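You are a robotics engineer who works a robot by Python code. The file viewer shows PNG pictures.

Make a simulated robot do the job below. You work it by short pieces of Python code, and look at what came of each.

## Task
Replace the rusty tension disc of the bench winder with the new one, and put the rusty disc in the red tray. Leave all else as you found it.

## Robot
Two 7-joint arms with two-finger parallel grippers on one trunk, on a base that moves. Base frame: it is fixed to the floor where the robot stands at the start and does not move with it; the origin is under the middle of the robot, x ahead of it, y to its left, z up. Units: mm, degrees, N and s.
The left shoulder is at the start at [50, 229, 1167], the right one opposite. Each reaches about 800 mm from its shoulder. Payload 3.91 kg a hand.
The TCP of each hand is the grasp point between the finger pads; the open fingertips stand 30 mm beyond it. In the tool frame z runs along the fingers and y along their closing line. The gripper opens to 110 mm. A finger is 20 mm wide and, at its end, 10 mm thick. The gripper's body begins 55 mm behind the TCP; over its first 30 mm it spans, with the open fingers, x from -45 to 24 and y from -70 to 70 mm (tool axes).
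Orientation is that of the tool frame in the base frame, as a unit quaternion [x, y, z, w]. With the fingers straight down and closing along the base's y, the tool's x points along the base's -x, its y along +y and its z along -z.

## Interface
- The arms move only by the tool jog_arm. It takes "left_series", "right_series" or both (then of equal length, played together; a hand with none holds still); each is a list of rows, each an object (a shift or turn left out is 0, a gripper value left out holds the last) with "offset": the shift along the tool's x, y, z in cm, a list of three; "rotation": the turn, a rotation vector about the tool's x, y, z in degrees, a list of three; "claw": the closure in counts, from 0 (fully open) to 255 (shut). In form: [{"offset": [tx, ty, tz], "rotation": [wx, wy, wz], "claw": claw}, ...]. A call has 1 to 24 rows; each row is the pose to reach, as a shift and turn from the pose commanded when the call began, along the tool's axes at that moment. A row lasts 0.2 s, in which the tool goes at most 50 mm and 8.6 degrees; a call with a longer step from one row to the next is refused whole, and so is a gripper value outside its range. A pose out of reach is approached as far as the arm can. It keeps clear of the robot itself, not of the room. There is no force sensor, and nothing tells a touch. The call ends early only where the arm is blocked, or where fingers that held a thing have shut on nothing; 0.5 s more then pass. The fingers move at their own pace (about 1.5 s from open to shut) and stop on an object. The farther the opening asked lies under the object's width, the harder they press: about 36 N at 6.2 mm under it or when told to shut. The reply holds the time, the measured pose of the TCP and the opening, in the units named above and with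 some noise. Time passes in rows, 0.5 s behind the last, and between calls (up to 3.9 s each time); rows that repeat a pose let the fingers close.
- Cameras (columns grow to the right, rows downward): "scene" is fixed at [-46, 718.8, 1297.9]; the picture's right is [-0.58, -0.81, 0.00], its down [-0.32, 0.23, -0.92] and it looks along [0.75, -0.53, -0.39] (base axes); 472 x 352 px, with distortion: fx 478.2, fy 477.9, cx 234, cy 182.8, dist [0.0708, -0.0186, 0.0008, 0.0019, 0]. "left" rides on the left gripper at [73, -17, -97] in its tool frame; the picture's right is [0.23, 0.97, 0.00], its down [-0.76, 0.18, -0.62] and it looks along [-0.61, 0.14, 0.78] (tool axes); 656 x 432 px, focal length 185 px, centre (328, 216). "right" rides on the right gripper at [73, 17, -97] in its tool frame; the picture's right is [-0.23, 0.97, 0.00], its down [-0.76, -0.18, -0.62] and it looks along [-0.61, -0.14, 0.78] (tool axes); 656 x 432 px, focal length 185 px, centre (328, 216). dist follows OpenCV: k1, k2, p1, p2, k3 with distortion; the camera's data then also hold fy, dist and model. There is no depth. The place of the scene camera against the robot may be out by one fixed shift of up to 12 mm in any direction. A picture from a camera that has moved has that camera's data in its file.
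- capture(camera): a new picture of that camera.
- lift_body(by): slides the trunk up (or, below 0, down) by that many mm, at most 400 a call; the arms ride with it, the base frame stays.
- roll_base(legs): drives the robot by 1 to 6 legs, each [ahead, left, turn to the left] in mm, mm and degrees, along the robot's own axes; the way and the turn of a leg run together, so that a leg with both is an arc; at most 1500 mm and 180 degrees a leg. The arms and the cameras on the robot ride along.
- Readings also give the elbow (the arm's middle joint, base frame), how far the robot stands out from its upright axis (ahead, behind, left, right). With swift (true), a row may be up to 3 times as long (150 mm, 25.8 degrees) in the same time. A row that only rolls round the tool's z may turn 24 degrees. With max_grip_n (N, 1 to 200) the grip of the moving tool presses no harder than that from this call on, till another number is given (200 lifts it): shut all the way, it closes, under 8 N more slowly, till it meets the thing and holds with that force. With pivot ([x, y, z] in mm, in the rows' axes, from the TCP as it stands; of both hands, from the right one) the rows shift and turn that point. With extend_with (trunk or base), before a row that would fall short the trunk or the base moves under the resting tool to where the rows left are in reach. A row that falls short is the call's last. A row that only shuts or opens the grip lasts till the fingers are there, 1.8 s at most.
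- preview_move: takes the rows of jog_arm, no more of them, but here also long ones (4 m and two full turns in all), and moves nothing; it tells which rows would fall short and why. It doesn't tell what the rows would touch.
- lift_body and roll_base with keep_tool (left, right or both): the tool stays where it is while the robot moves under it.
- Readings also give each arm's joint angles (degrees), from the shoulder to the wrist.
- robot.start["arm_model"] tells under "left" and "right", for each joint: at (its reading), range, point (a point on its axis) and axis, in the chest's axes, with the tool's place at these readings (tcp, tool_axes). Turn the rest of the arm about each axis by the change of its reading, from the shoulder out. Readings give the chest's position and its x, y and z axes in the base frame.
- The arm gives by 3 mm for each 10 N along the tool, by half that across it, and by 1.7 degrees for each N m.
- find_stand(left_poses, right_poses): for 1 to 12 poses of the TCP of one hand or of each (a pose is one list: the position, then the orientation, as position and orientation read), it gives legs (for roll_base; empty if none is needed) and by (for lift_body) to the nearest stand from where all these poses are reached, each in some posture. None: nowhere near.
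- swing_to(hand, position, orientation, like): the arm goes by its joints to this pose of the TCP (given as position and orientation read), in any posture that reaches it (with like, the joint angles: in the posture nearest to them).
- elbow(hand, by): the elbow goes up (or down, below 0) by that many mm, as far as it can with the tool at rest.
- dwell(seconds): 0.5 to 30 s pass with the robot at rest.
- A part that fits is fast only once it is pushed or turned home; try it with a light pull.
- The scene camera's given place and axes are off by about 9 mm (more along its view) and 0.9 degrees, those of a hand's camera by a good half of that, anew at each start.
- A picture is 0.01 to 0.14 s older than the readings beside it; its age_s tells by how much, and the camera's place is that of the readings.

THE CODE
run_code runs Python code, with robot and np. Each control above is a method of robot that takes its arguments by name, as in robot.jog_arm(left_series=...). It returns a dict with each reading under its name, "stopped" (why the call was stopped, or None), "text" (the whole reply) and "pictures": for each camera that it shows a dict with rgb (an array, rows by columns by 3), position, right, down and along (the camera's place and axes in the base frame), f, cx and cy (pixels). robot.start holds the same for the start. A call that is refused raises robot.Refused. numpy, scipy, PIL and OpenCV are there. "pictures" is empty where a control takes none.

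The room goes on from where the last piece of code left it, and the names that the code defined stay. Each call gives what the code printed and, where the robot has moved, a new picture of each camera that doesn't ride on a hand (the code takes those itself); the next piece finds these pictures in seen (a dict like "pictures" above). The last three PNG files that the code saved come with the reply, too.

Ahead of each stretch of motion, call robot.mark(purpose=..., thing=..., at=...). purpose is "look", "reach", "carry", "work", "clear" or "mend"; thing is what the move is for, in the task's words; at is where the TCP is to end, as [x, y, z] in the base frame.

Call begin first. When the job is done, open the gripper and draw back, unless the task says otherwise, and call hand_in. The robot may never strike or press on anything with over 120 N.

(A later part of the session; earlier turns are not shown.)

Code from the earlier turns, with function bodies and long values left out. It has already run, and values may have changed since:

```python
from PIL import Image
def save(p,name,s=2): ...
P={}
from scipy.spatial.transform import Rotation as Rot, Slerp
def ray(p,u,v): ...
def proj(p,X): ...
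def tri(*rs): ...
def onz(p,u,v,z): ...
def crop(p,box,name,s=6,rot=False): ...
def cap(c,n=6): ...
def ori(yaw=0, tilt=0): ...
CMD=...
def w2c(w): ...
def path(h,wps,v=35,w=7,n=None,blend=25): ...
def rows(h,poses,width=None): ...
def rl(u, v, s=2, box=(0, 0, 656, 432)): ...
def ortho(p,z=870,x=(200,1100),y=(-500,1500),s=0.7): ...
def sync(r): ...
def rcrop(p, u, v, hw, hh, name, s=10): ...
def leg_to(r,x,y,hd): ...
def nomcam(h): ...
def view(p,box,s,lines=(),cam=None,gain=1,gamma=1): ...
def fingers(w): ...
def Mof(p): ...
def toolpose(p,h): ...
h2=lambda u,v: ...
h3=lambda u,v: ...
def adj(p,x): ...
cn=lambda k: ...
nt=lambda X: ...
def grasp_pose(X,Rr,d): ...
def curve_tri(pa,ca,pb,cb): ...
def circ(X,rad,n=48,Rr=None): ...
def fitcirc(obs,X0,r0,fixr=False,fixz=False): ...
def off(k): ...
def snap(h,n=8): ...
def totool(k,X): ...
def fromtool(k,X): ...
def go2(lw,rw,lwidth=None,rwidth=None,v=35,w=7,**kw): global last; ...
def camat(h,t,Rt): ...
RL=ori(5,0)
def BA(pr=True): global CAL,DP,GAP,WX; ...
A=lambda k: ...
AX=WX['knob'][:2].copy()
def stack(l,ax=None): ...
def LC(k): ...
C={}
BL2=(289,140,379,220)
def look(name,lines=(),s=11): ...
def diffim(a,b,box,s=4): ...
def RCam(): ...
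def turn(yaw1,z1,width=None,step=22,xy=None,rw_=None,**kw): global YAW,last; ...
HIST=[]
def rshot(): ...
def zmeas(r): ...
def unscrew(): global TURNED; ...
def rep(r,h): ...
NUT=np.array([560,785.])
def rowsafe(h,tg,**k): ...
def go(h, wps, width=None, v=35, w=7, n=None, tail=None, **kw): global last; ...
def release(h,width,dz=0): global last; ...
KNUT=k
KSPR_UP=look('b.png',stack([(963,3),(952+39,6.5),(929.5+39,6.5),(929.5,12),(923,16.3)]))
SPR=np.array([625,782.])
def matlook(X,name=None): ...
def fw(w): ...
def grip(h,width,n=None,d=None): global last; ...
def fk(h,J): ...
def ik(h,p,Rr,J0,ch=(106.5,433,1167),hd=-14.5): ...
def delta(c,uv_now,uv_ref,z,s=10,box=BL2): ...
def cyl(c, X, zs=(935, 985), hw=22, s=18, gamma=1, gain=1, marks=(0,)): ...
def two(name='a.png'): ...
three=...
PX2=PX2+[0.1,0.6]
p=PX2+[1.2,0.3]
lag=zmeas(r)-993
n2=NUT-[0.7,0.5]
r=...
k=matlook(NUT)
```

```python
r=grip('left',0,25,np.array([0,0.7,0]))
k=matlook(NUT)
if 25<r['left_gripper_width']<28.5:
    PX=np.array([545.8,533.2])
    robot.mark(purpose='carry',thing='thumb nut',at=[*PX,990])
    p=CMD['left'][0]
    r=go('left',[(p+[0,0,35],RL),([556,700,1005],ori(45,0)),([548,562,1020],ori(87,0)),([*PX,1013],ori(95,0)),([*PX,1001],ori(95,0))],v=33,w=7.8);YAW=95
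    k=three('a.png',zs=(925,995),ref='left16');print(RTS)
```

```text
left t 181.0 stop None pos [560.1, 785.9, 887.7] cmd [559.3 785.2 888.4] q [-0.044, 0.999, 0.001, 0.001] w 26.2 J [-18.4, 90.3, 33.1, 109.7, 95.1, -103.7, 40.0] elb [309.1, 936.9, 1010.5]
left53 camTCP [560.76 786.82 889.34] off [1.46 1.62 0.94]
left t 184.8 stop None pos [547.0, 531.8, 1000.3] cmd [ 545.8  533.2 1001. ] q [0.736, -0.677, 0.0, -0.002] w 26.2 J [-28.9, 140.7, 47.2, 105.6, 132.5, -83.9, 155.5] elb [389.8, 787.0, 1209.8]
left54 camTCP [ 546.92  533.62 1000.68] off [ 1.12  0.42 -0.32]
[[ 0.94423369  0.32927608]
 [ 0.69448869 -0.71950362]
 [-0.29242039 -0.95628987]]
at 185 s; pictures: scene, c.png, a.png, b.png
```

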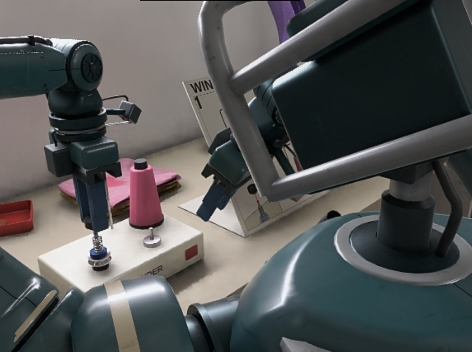

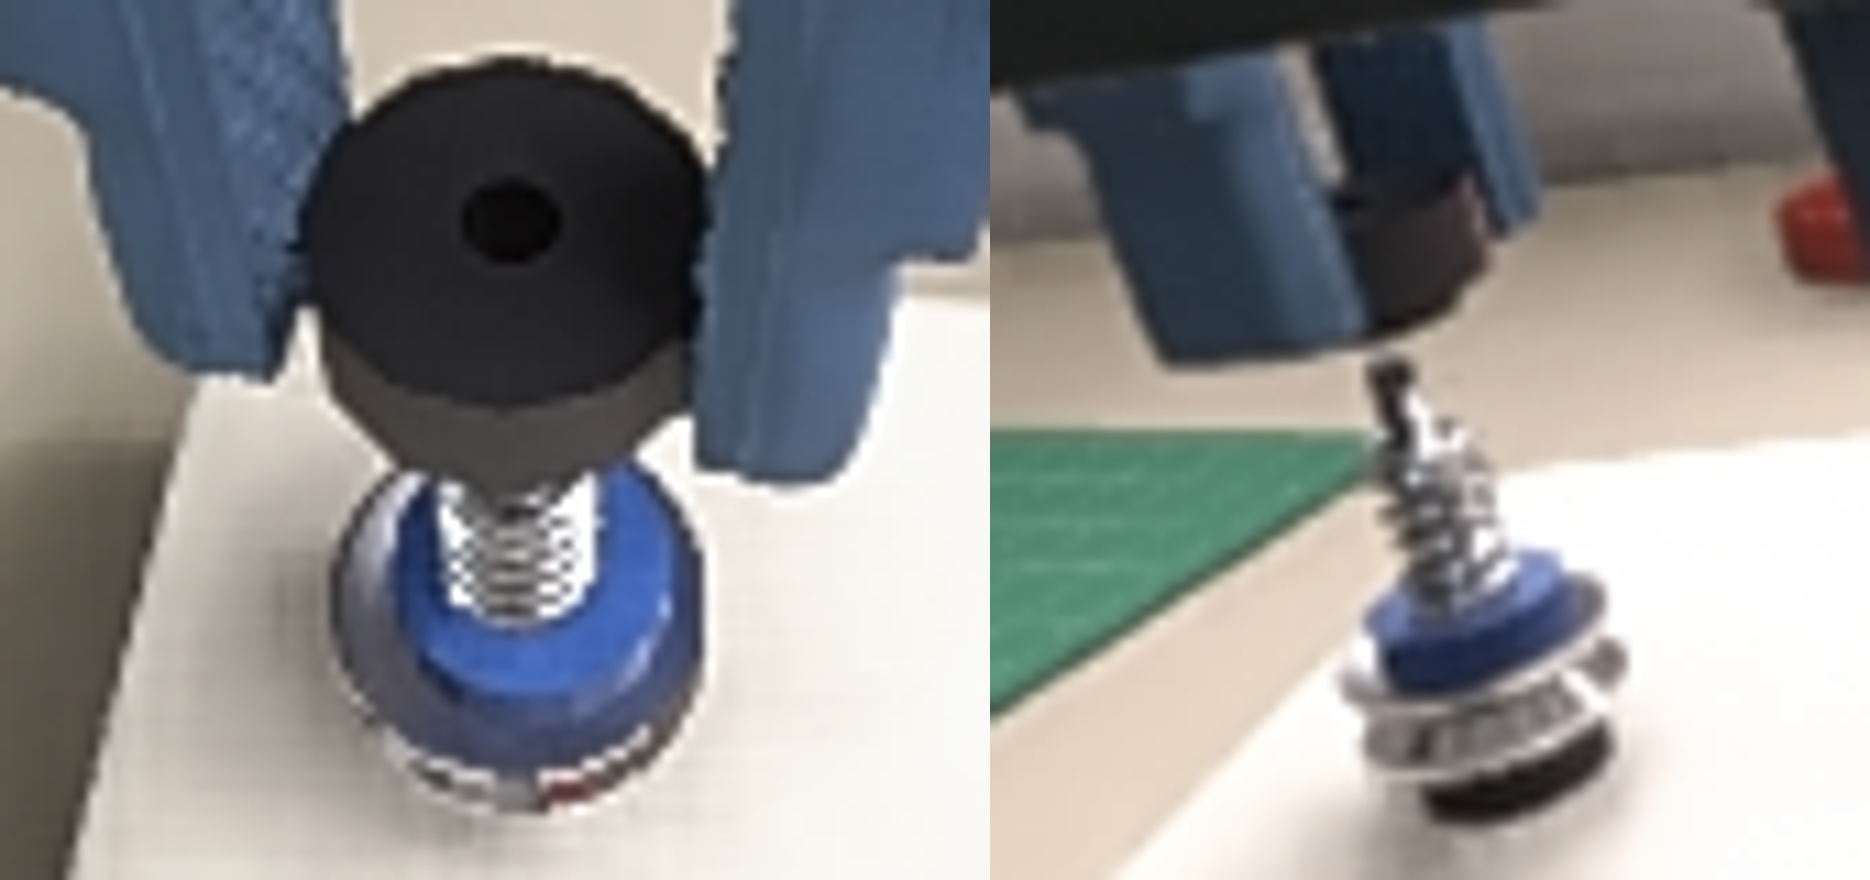

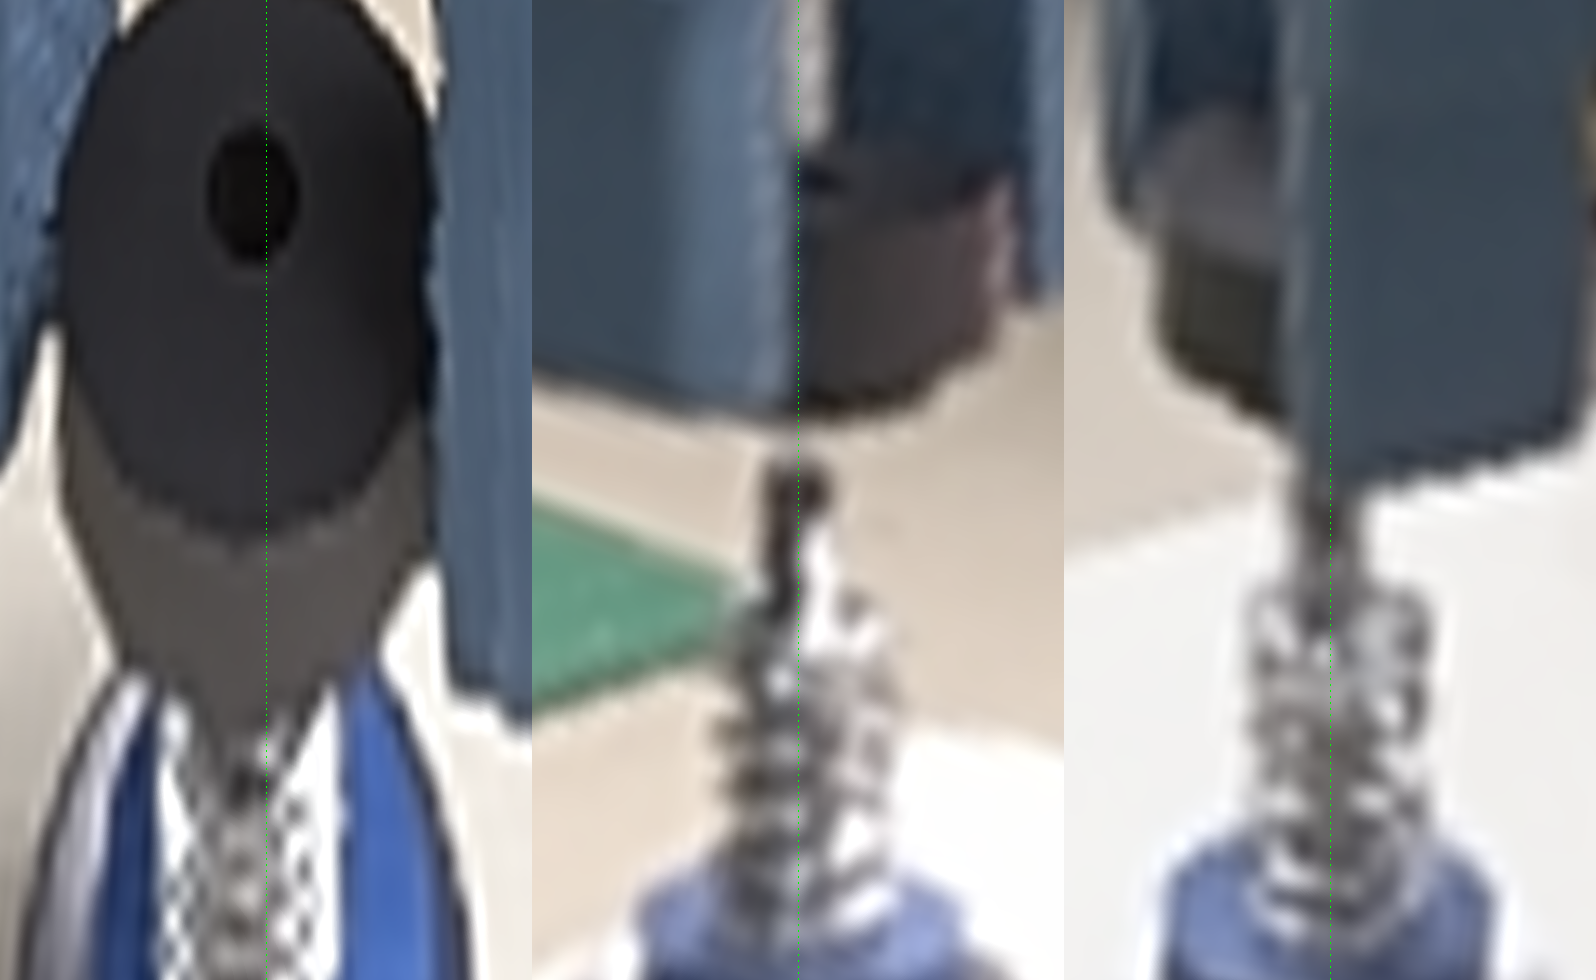

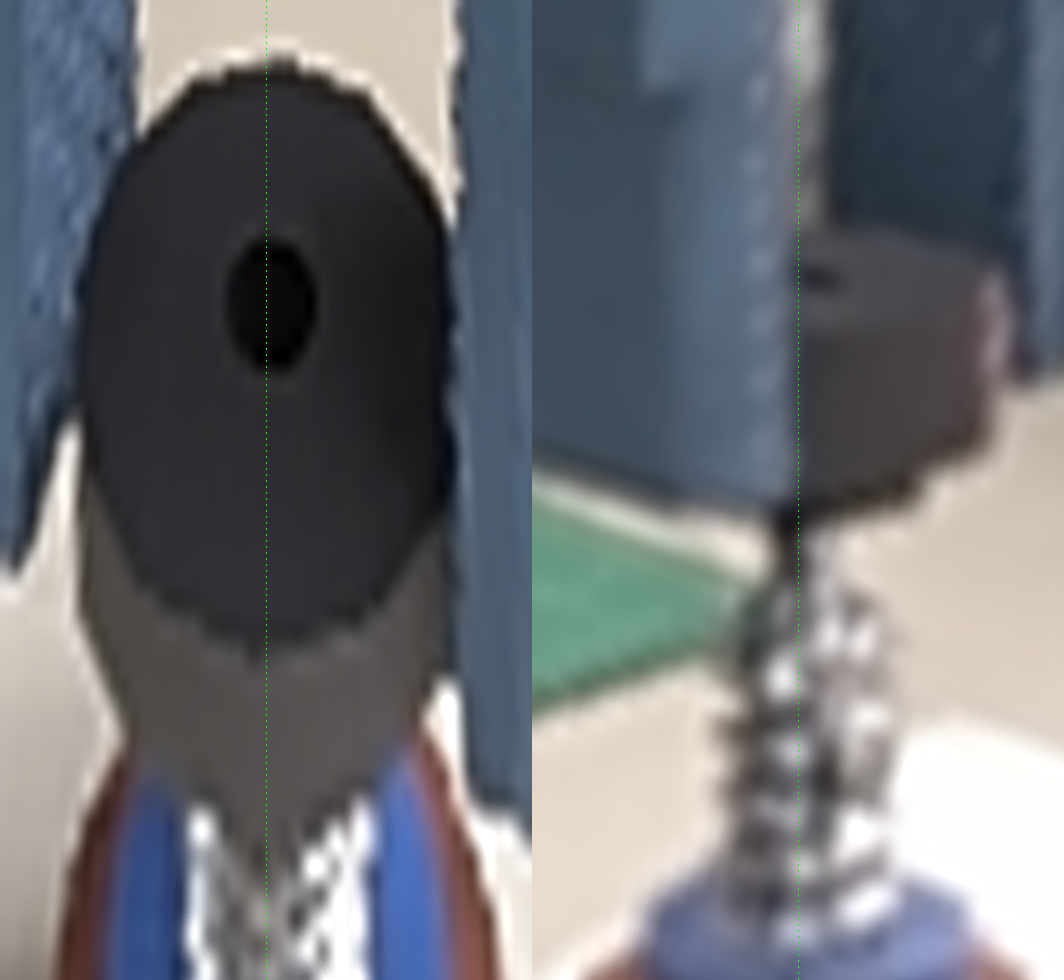

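```python
d=np.linalg.lstsq(RTS,[-0.1,-0.8,-1.0],rcond=None)[0];print(d)
PX=PX+d
r=go('left',[([*PX,998.5],None)],n=2,tail=([*PX,987.5],4));print(zmeas(r))
ln=stack([(966.5,13.5),(923,16.3)])
k=look('a.png',ln)
Image.fromarray(np.hstack([cyl(C['r'+kk],AX,(915,985),hw=19,s=14,gamma=.8)[0] for kk in ('left15','left16',k)])).save('b.png')
```

```text
[-0.30673351  0.99106712]
left t 186.2 stop None pos [546.4, 534.4, 989.1] cmd [545.5 534.2 987.5] q [0.735, -0.678, 0.0, -0.002] w 26.2 J [-29.4, 140.3, 46.4, 107.1, 131.5, -82.3, 155.9] elb [390.2, 789.3, 1208.2]
990.1298671557306
left55 camTCP [546.74 535.09 991.96] off [1.24 0.9  4.46]
at 186 s; pictures: scene, a.png, b.png
```

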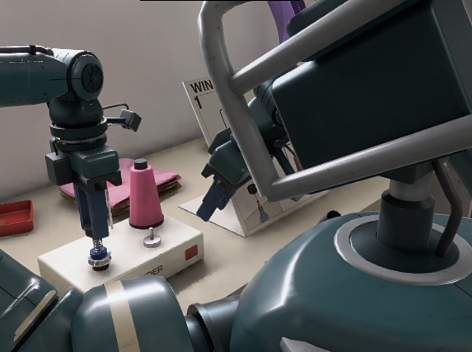

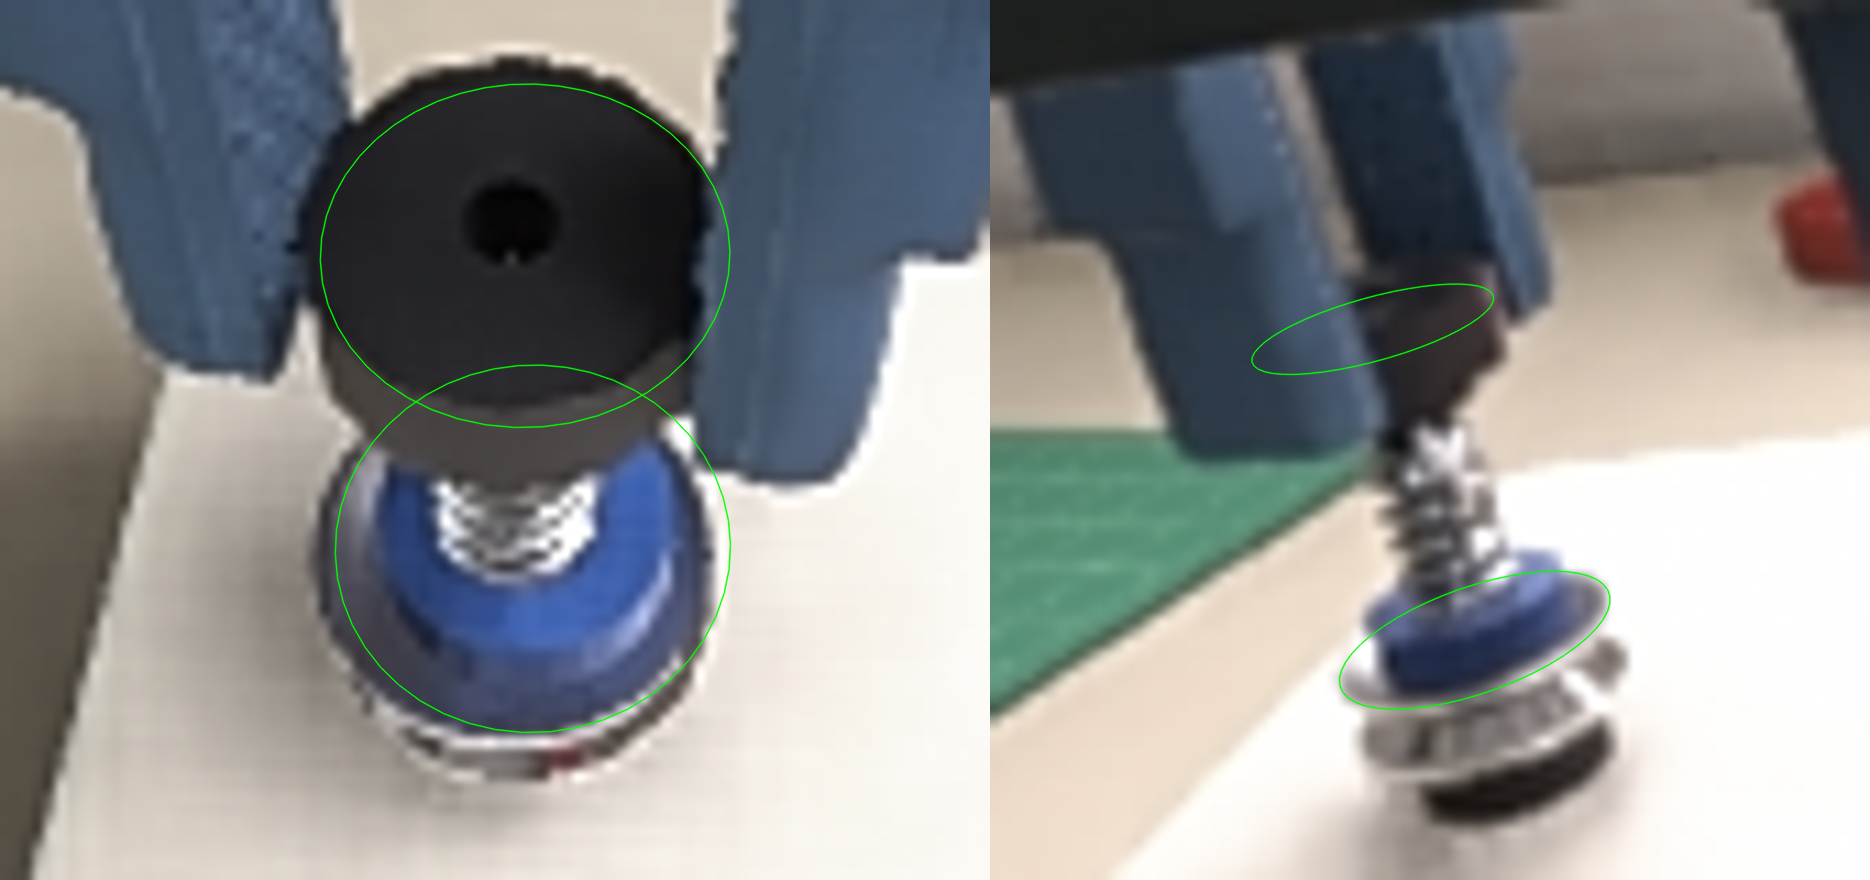

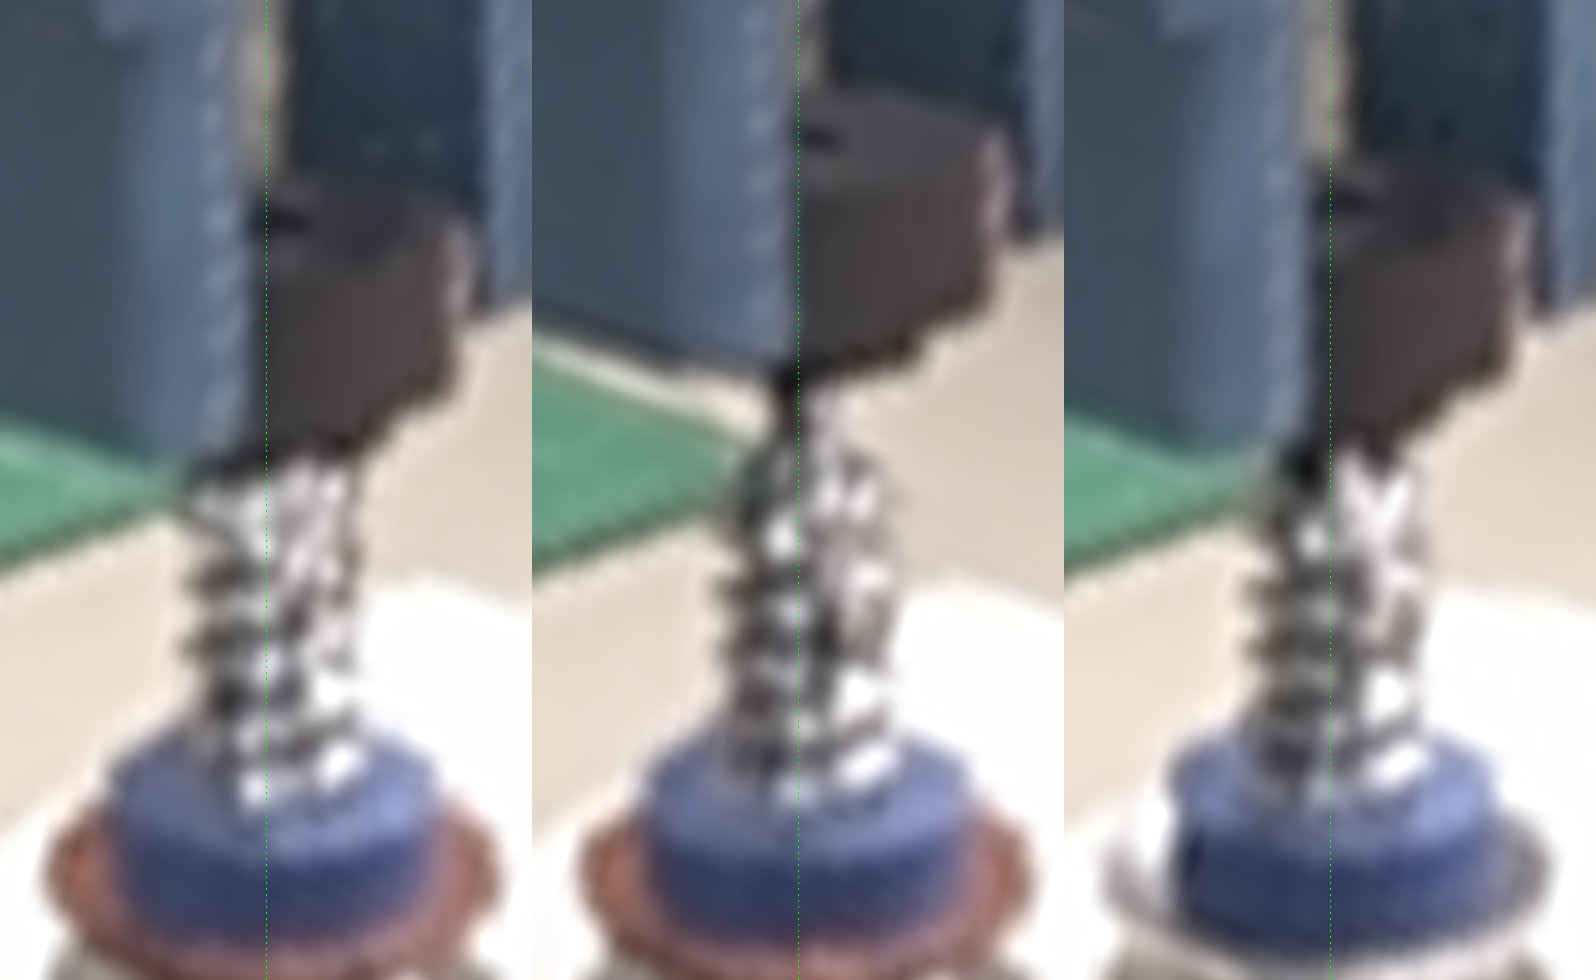

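```python
def yawof(r):
    Rt=Rot.from_quat(r['left_orientation']);return (Rt*CMD['left'][1].inv()).as_rotvec(degrees=True)[2]
robot.mark(purpose='work',thing='thumb nut',at=[*PX,985.5])
IN=0;H2=[]
r=turn(-175,987.3,step=21);IN+=270;print(IN,zmeas(r),yawof(r))
def screw(deg=270,n=25):
    global IN
    z=989.6-IN/360
    grip('left',36);H2.append((IN,rshot()));turn(95,z,step=23);grip('left',0,n)
    r=turn(95-deg,z-deg/360-0.7,step=23);IN+=deg;print('IN',IN,'z',round(zmeas(r),2),'yaw lag',round(yawof(r),2),'w',r['left_gripper_width']);return r
VERB=False
if not r['stopped']: r=screw()
VERB=True
k=look('a.png',ln)
Image.fromarray(np.hstack([cyl(c,AX,(915,985),hw=16,s=14,gamma=.8)[0] for c in (HIST[-1][1],H2[0][1],C['r'+k],C['rleft12'])])).save('b.png')
```

```text
left t 189.4 stop None pos [545.7, 532.5, 988.2] cmd [545.5 534.2 987.3] q [0.999, 0.041, 0.001, 0.002] w 26.3 J [-48.8, 131.8, 72.3, 107.4, 119.4, -95.5, -104.5] elb [432.5, 810.3, 1139.2]
270 987.5056632062759 -0.2996804599525867
IN 540 z 988.75 yaw lag -0.3 w 26.3
left56 camTCP [546.92 533.84 989.69] off [ 1.43 -0.35  2.29]
at 197 s; pictures: scene, a.png, b.png
```

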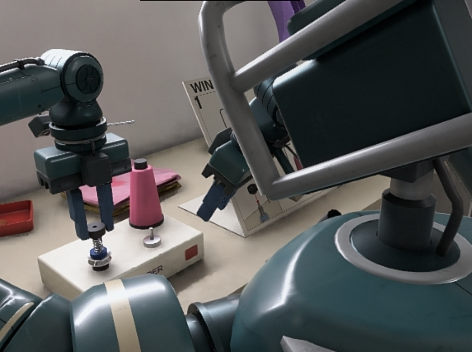

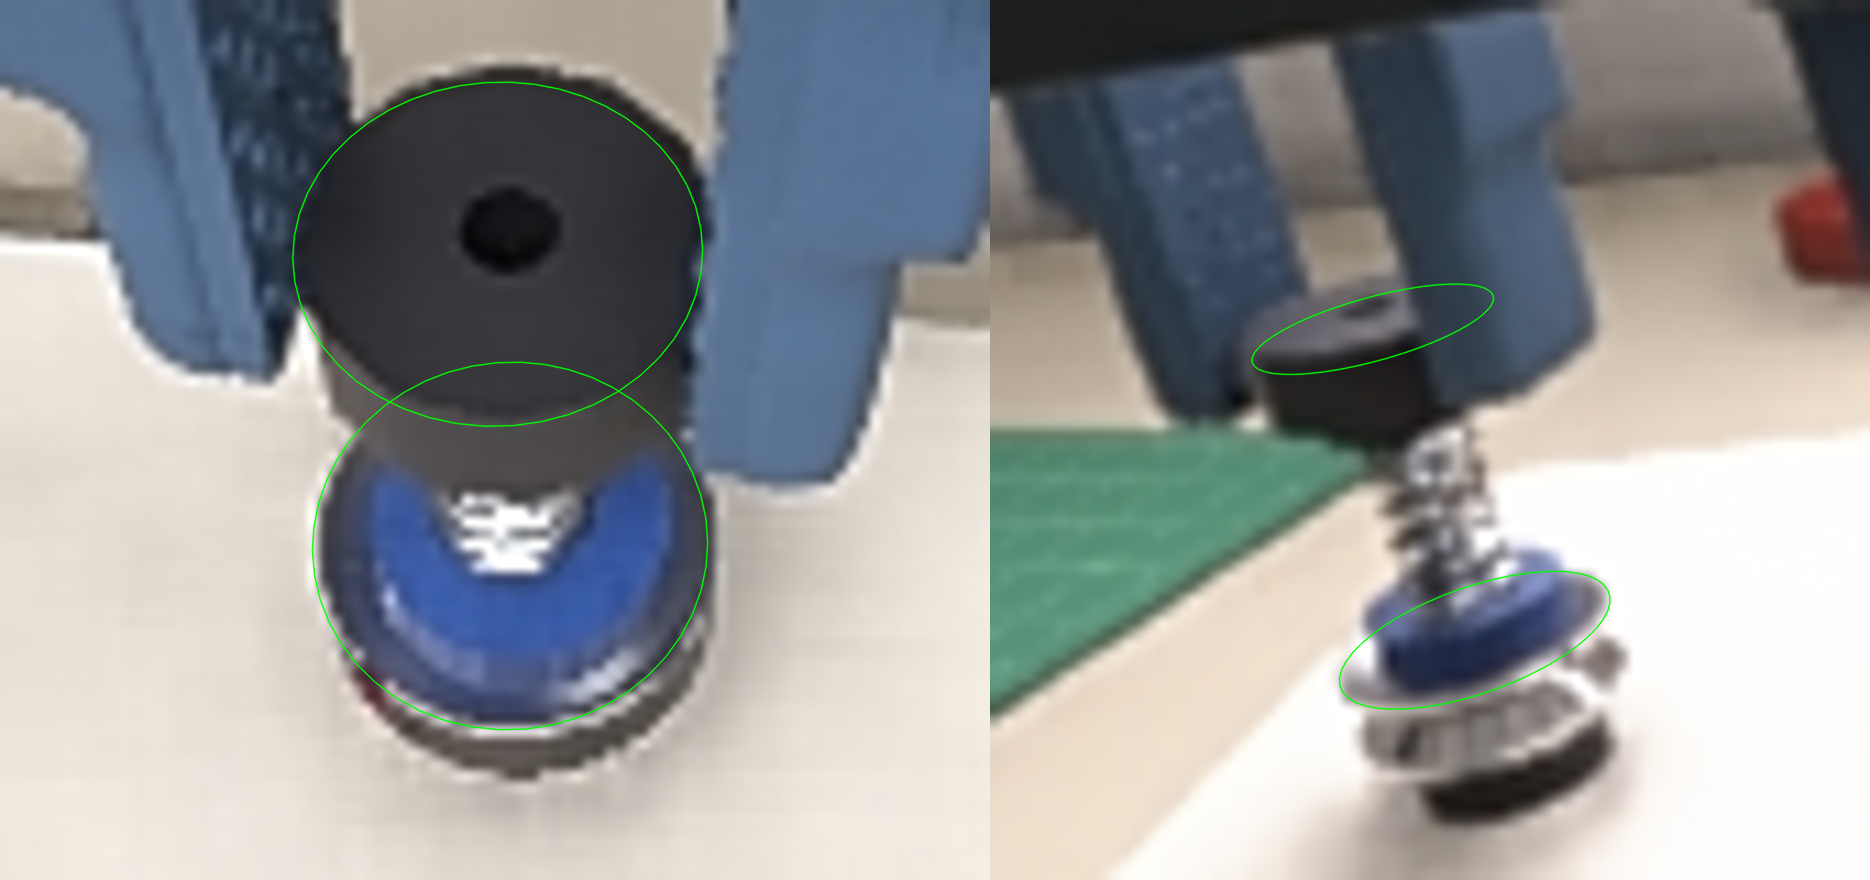

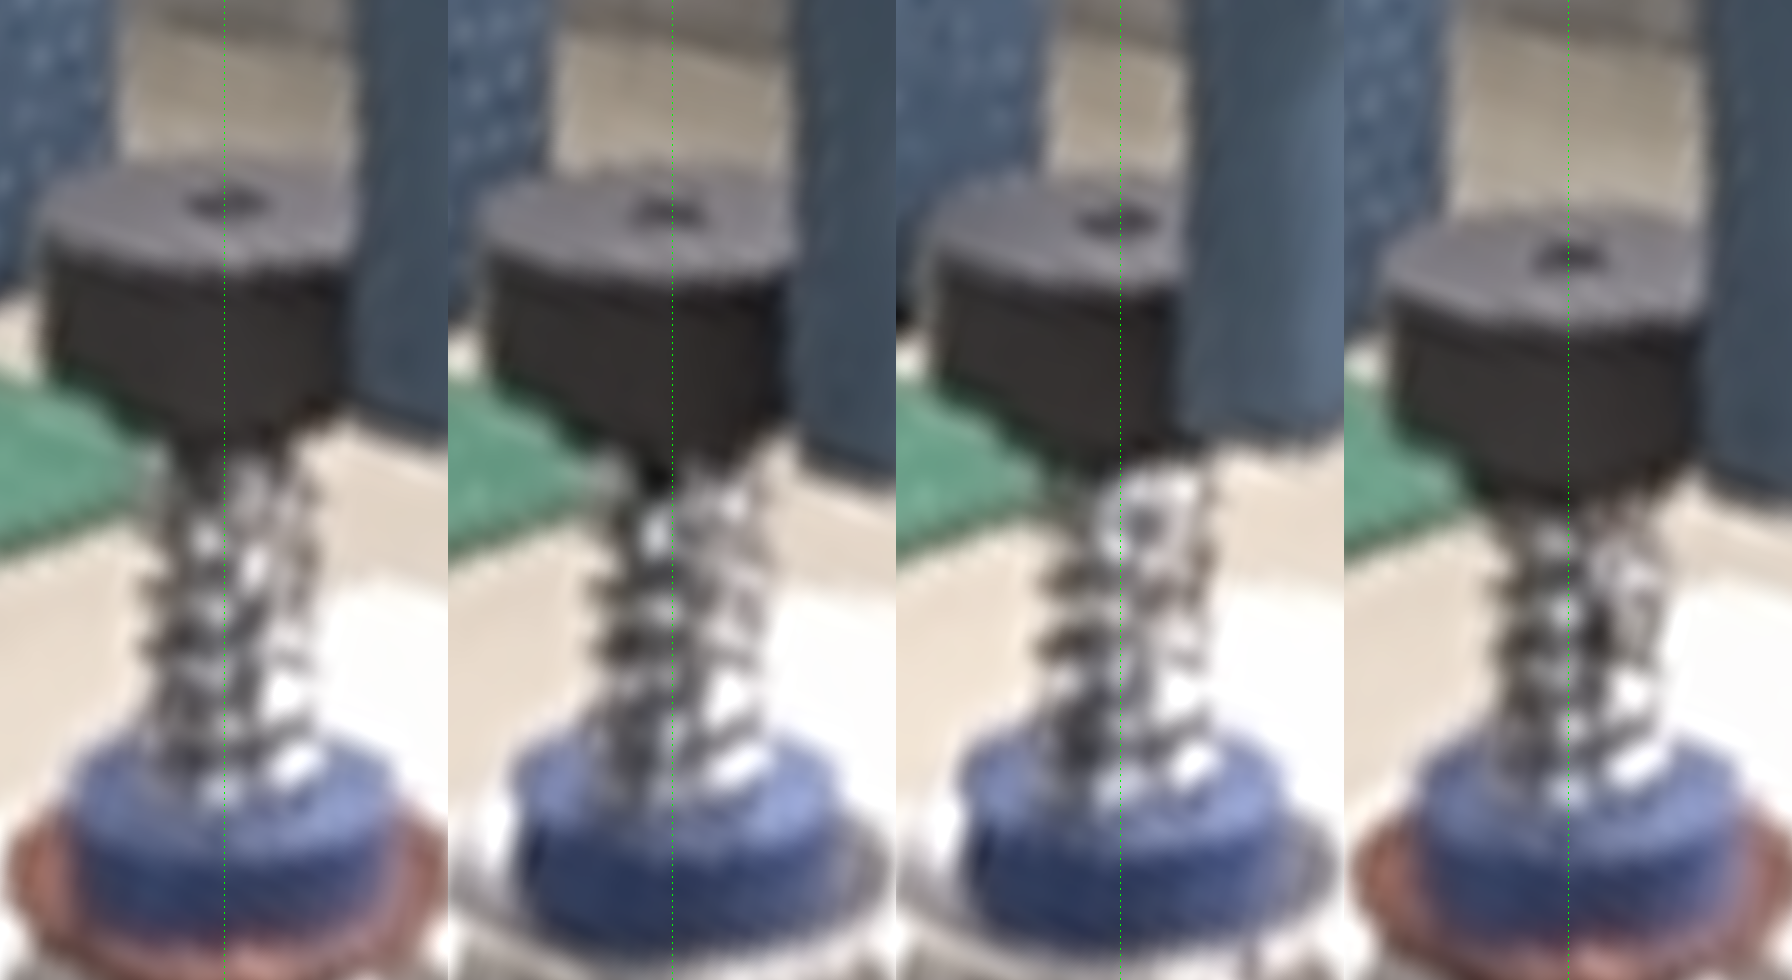

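```python
VERB=False
for i in range(3):
    r=screw()
    if r['stopped'] or yawof(r)>0.5:break
VERB=True
k=look('a.png',ln)
Image.fromarray(np.hstack([cyl(c,AX,(915,985),hw=16,s=14,gamma=.8)[0] for c in (H2[-2][1],H2[-1][1],C['r'+k],C['rleft13'])])).save('b.png')
```

```text
IN 810 z 987.45 yaw lag -0.19 w 26.3
IN 1080 z 986.84 yaw lag 0.04 w 26.4
IN 1350 z 985.61 yaw lag -0.19 w 26.7
left57 camTCP [545.17 533.21 986.82] off [-0.32 -0.98  1.67]
at 220 s; pictures: scene, a.png, b.png
```

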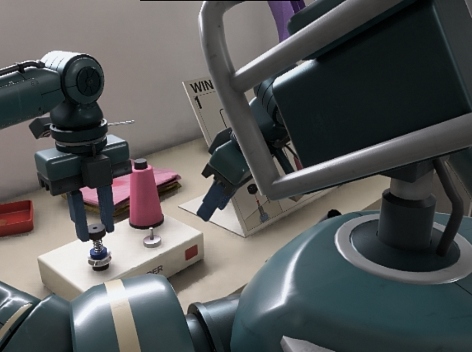

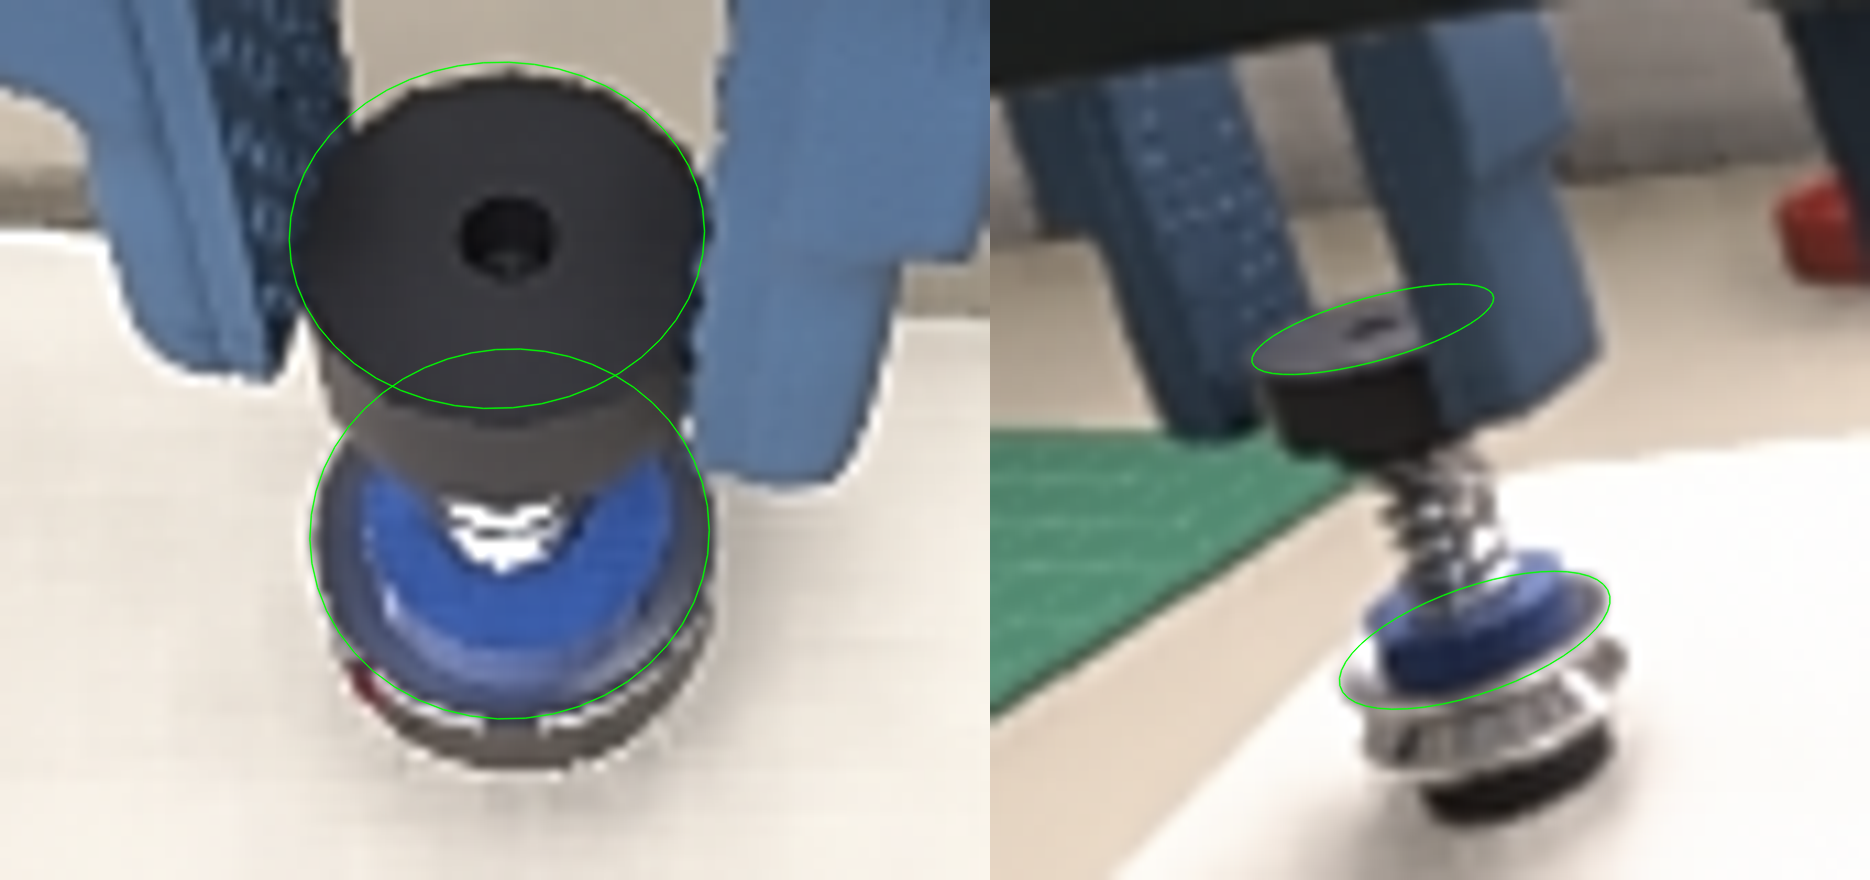

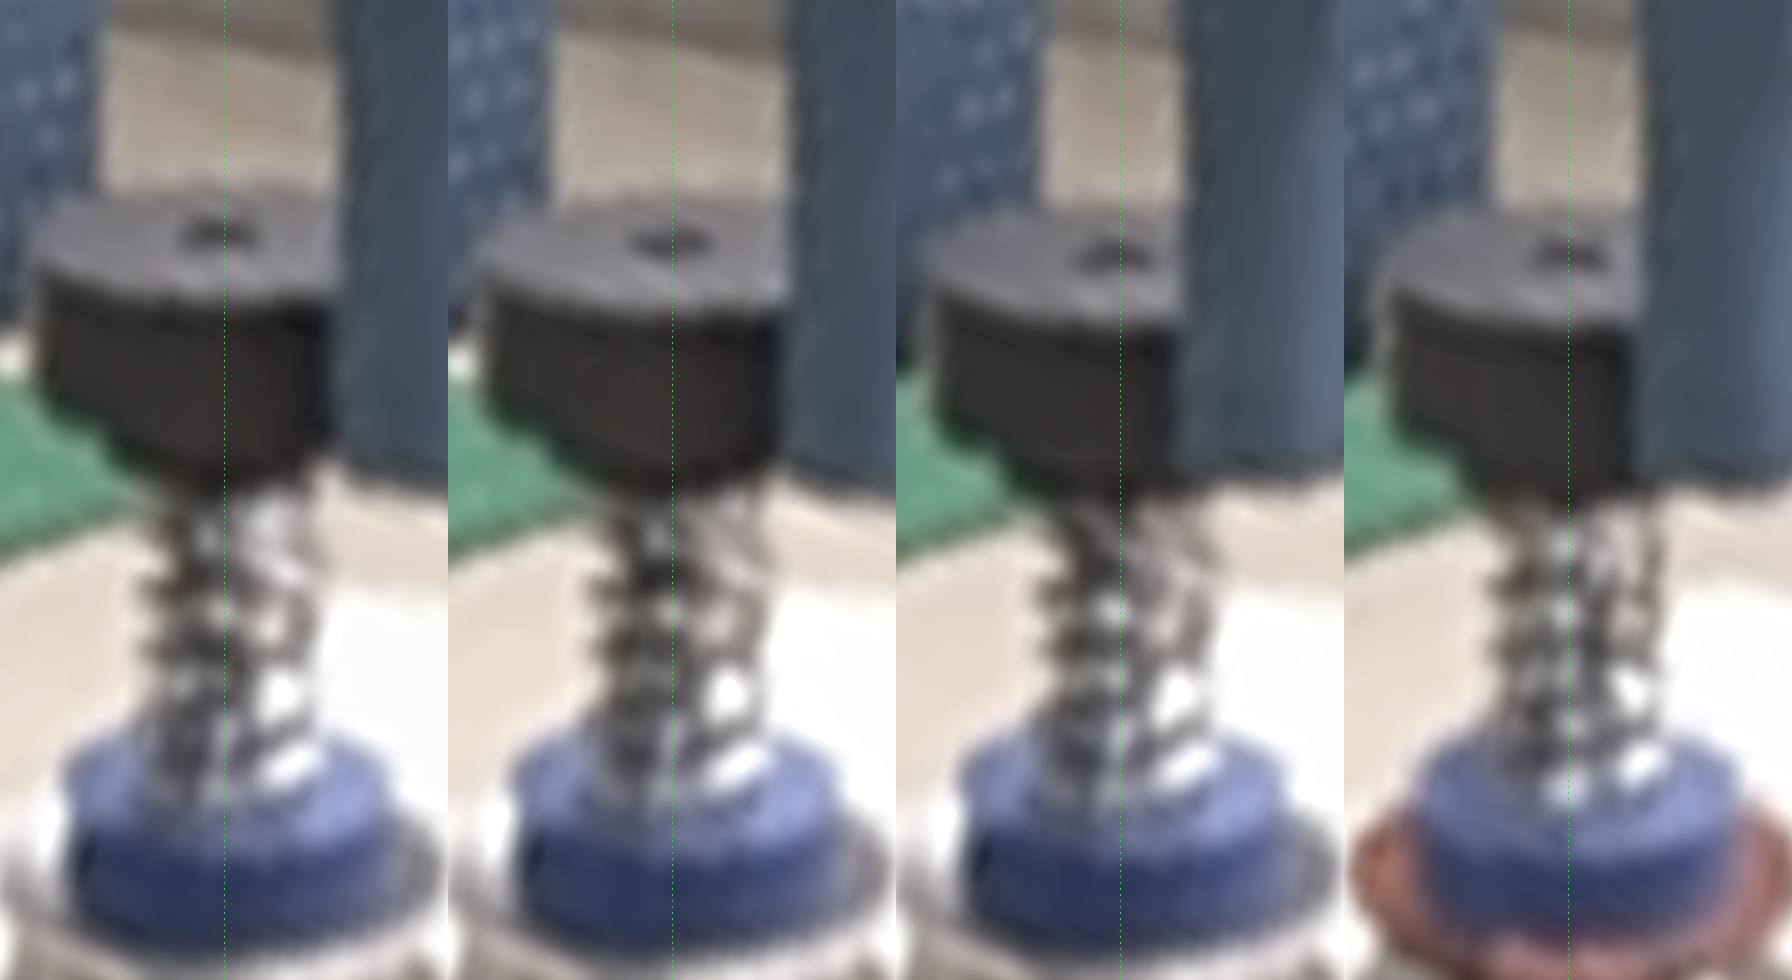

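```python
r=screw(85,18)
def topv():
    k=snap('left',6);C[k]=LC(k);c=camat('left',[0,0,0],ori(0,0));c['rgb']=P[k]['rgb'];return ortho(c,-19.6,(-18,18),(-18,18),13)
ims=[topv()]
for i in range(2):
    r=turn(YAW-15,CMD['left'][0][2],step=8);IN+=15;print(IN,'yaw lag',round(yawof(r),2));ims.append(topv())
    if yawof(r)>0.6 or r['stopped']:break
Image.fromarray(np.hstack(ims)).save('a.png')
```

```text
left t 220.7 stop None pos [546.3, 534.4, 984.6] cmd [545.5 534.2 985.2] q [0.999, 0.045, 0.001, 0.0] w 35.3 J [-48.9, 131.5, 71.9, 107.8, 119.2, -95.1, -104.0] elb [433.9, 811.1, 1141.2]
left t 223.8 stop None pos [546.0, 534.9, 984.1] cmd [545.5 534.2 985.8] q [0.738, -0.674, -0.001, 0.0] w 35.3 J [-29.4, 140.4, 45.4, 107.5, 131.6, -81.3, 156.0] elb [390.0, 788.0, 1208.5]
left t 224.5 stop None pos [545.8, 534.9, 984.1] cmd [545.5 534.2 985.8] q [0.738, -0.674, -0.002, 0.0] w 26.7 J [-29.3, 140.4, 45.3, 107.5, 131.7, -81.3, 156.0] elb [390.0, 788.0, 1208.5]
left t 225.9 stop None pos [546.3, 534.7, 984.2] cmd [545.5 534.2 984.9] q [-0.086, 0.996, -0.001, 0.001] w 26.7 J [-39.9, 134.4, 60.1, 107.5, 123.9, -89.1, 76.8] elb [416.7, 804.3, 1168.1]
IN 1435 z 984.87 yaw lag -0.13 w 26.7
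left58 camTCP [548.21 534.18 986.33] off [ 2.72 -0.01  1.42]
left t 226.8 stop None pos [546.2, 534.5, 984.1] cmd [545.5 534.2 984.9] q [0.042, 0.999, -0.002, 0.002] w 26.6 J [-41.0, 133.9, 61.7, 107.6, 123.2, -89.8, 62.9] elb [416.9, 805.7, 1164.4]
1450 yaw lag 0.19
left59 camTCP [548.12 535.09 986.4 ] off [2.63 0.9  1.49]
left t 227.8 stop None pos [546.6, 533.8, 984.6] cmd [545.5 534.2 984.9] q [0.172, 0.985, -0.001, 0.001] w 26.4 J [-43.0, 133.2, 64.4, 107.6, 122.2, -91.3, 48.7] elb [421.9, 804.4, 1156.8]
1465 yaw lag 0.19
left60 camTCP [546.7  534.99 985.08] off [1.21 0.8  0.17]
at 228 s; pictures: scene, a.png
```

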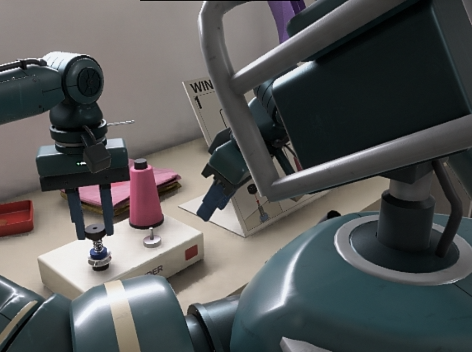

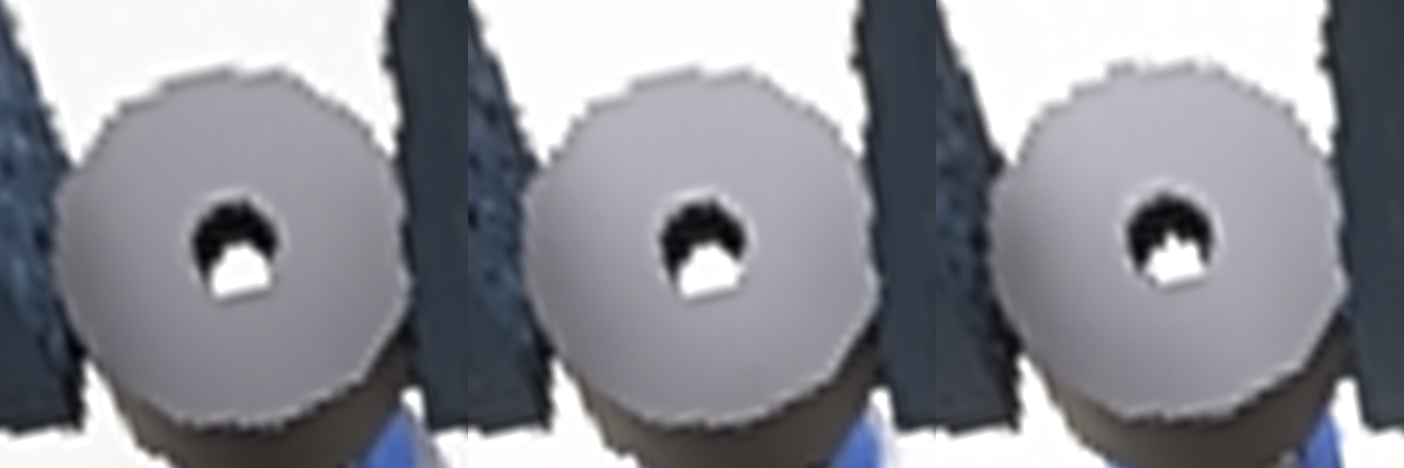

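```python
from scipy.ndimage import map_coordinates,gaussian_filter
def phase(k):
    c=camat('left',[0,0,0],ori(0,0));c['rgb']=P[k]['rgb'];im=ortho(c,-19.6,(-18,18),(-18,18),13).astype(float).mean(2)
    g=gaussian_filter(im,2.5);cen=np.array([234.,240.])
    th=np.radians(np.r_[np.arange(-150,-30,1.5),np.arange(25,155,1.5)])
    for it in range(3):
        rs=np.arange(155,195,.25);rad=[]
        for a in th:
            v=map_coordinates(g,[cen[1]+rs*np.sin(a),cen[0]+rs*np.cos(a)],order=1);dv=np.gradient(v)*(1 if a<0 else -1);w=np.clip(dv-dv.max()*.5,0,None);rad.append((rs*w).sum()/w.sum())
        rad=np.array(rad);B=np.stack([np.ones_like(th),np.cos(th),np.sin(th),np.cos(2*th),np.sin(2*th)],1);x=np.linalg.lstsq(B,rad,rcond=None)[0];cen+=x[1:3]
    e=rad-B@x;o={n:np.mean(e*np.exp(1j*n*th))*2 for n in (10,12,14,16)}
    return cen.round(1),{n:(round(abs(z),2),round(np.degrees(np.angle(z))/n,1)) for n,z in o.items()}
for k in ['left8','left10','left58','left59','left60']:print(k,phase(k))
S=adj(cap('scene',12),CAL['scene'])
Image.fromarray(np.hstack([cyl(c,AX,(900,980),hw=18,s=12,gamma=.7)[0] for c in (A('scene3'),S)])).save('a.png')
Image.fromarray(np.hstack([view(P[k],(305,140,360,220),11) for k in ['left8','left58','left60']])).save('b.png')
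```

```text
left8 (array([235. , 233.7]), {10: (np.float64(0.87), np.float64(8.0)), 12: (np.float64(2.7), np.float64(-6.7)), 14: (np.float64(0.83), np.float64(9.3)), 16: (np.float64(1.36), np.float64(6.2))})
left10 (array([235. , 233.8]), {10: (np.float64(0.9), np.float64(8.0)), 12: (np.float64(2.74), np.float64(-6.8)), 14: (np.float64(0.84), np.float64(9.3)), 16: (np.float64(1.34), np.float64(6.1))})
left58 (array([233.9, 247.1]), {10: (np.float64(1.29), np.float64(1.1)), 12: (np.float64(2.42), np.float64(-12.0)), 14: (np.float64(0.62), np.float64(1.4)), 16: (np.float64(0.53), np.float64(2.4))})
left59 (array([233.9, 247.1]), {10: (np.float64(1.23), np.float64(0.2)), 12: (np.float64(2.49), np.float64(-12.1)), 14: (np.float64(0.67), np.float64(2.6)), 16: (np.float64(0.65), np.float64(3.5))})
left60 (array([232.3, 240. ]), {10: (np.float64(1.44), np.float64(-1.2)), 12: (np.float64(2.43), np.float64(14.5)), 14: (np.float64(0.75), np.float64(-3.3)), 16: (np.float64(0.55), np.float64(3.3))})
at 228 s; pictures: a.png, b.png
```

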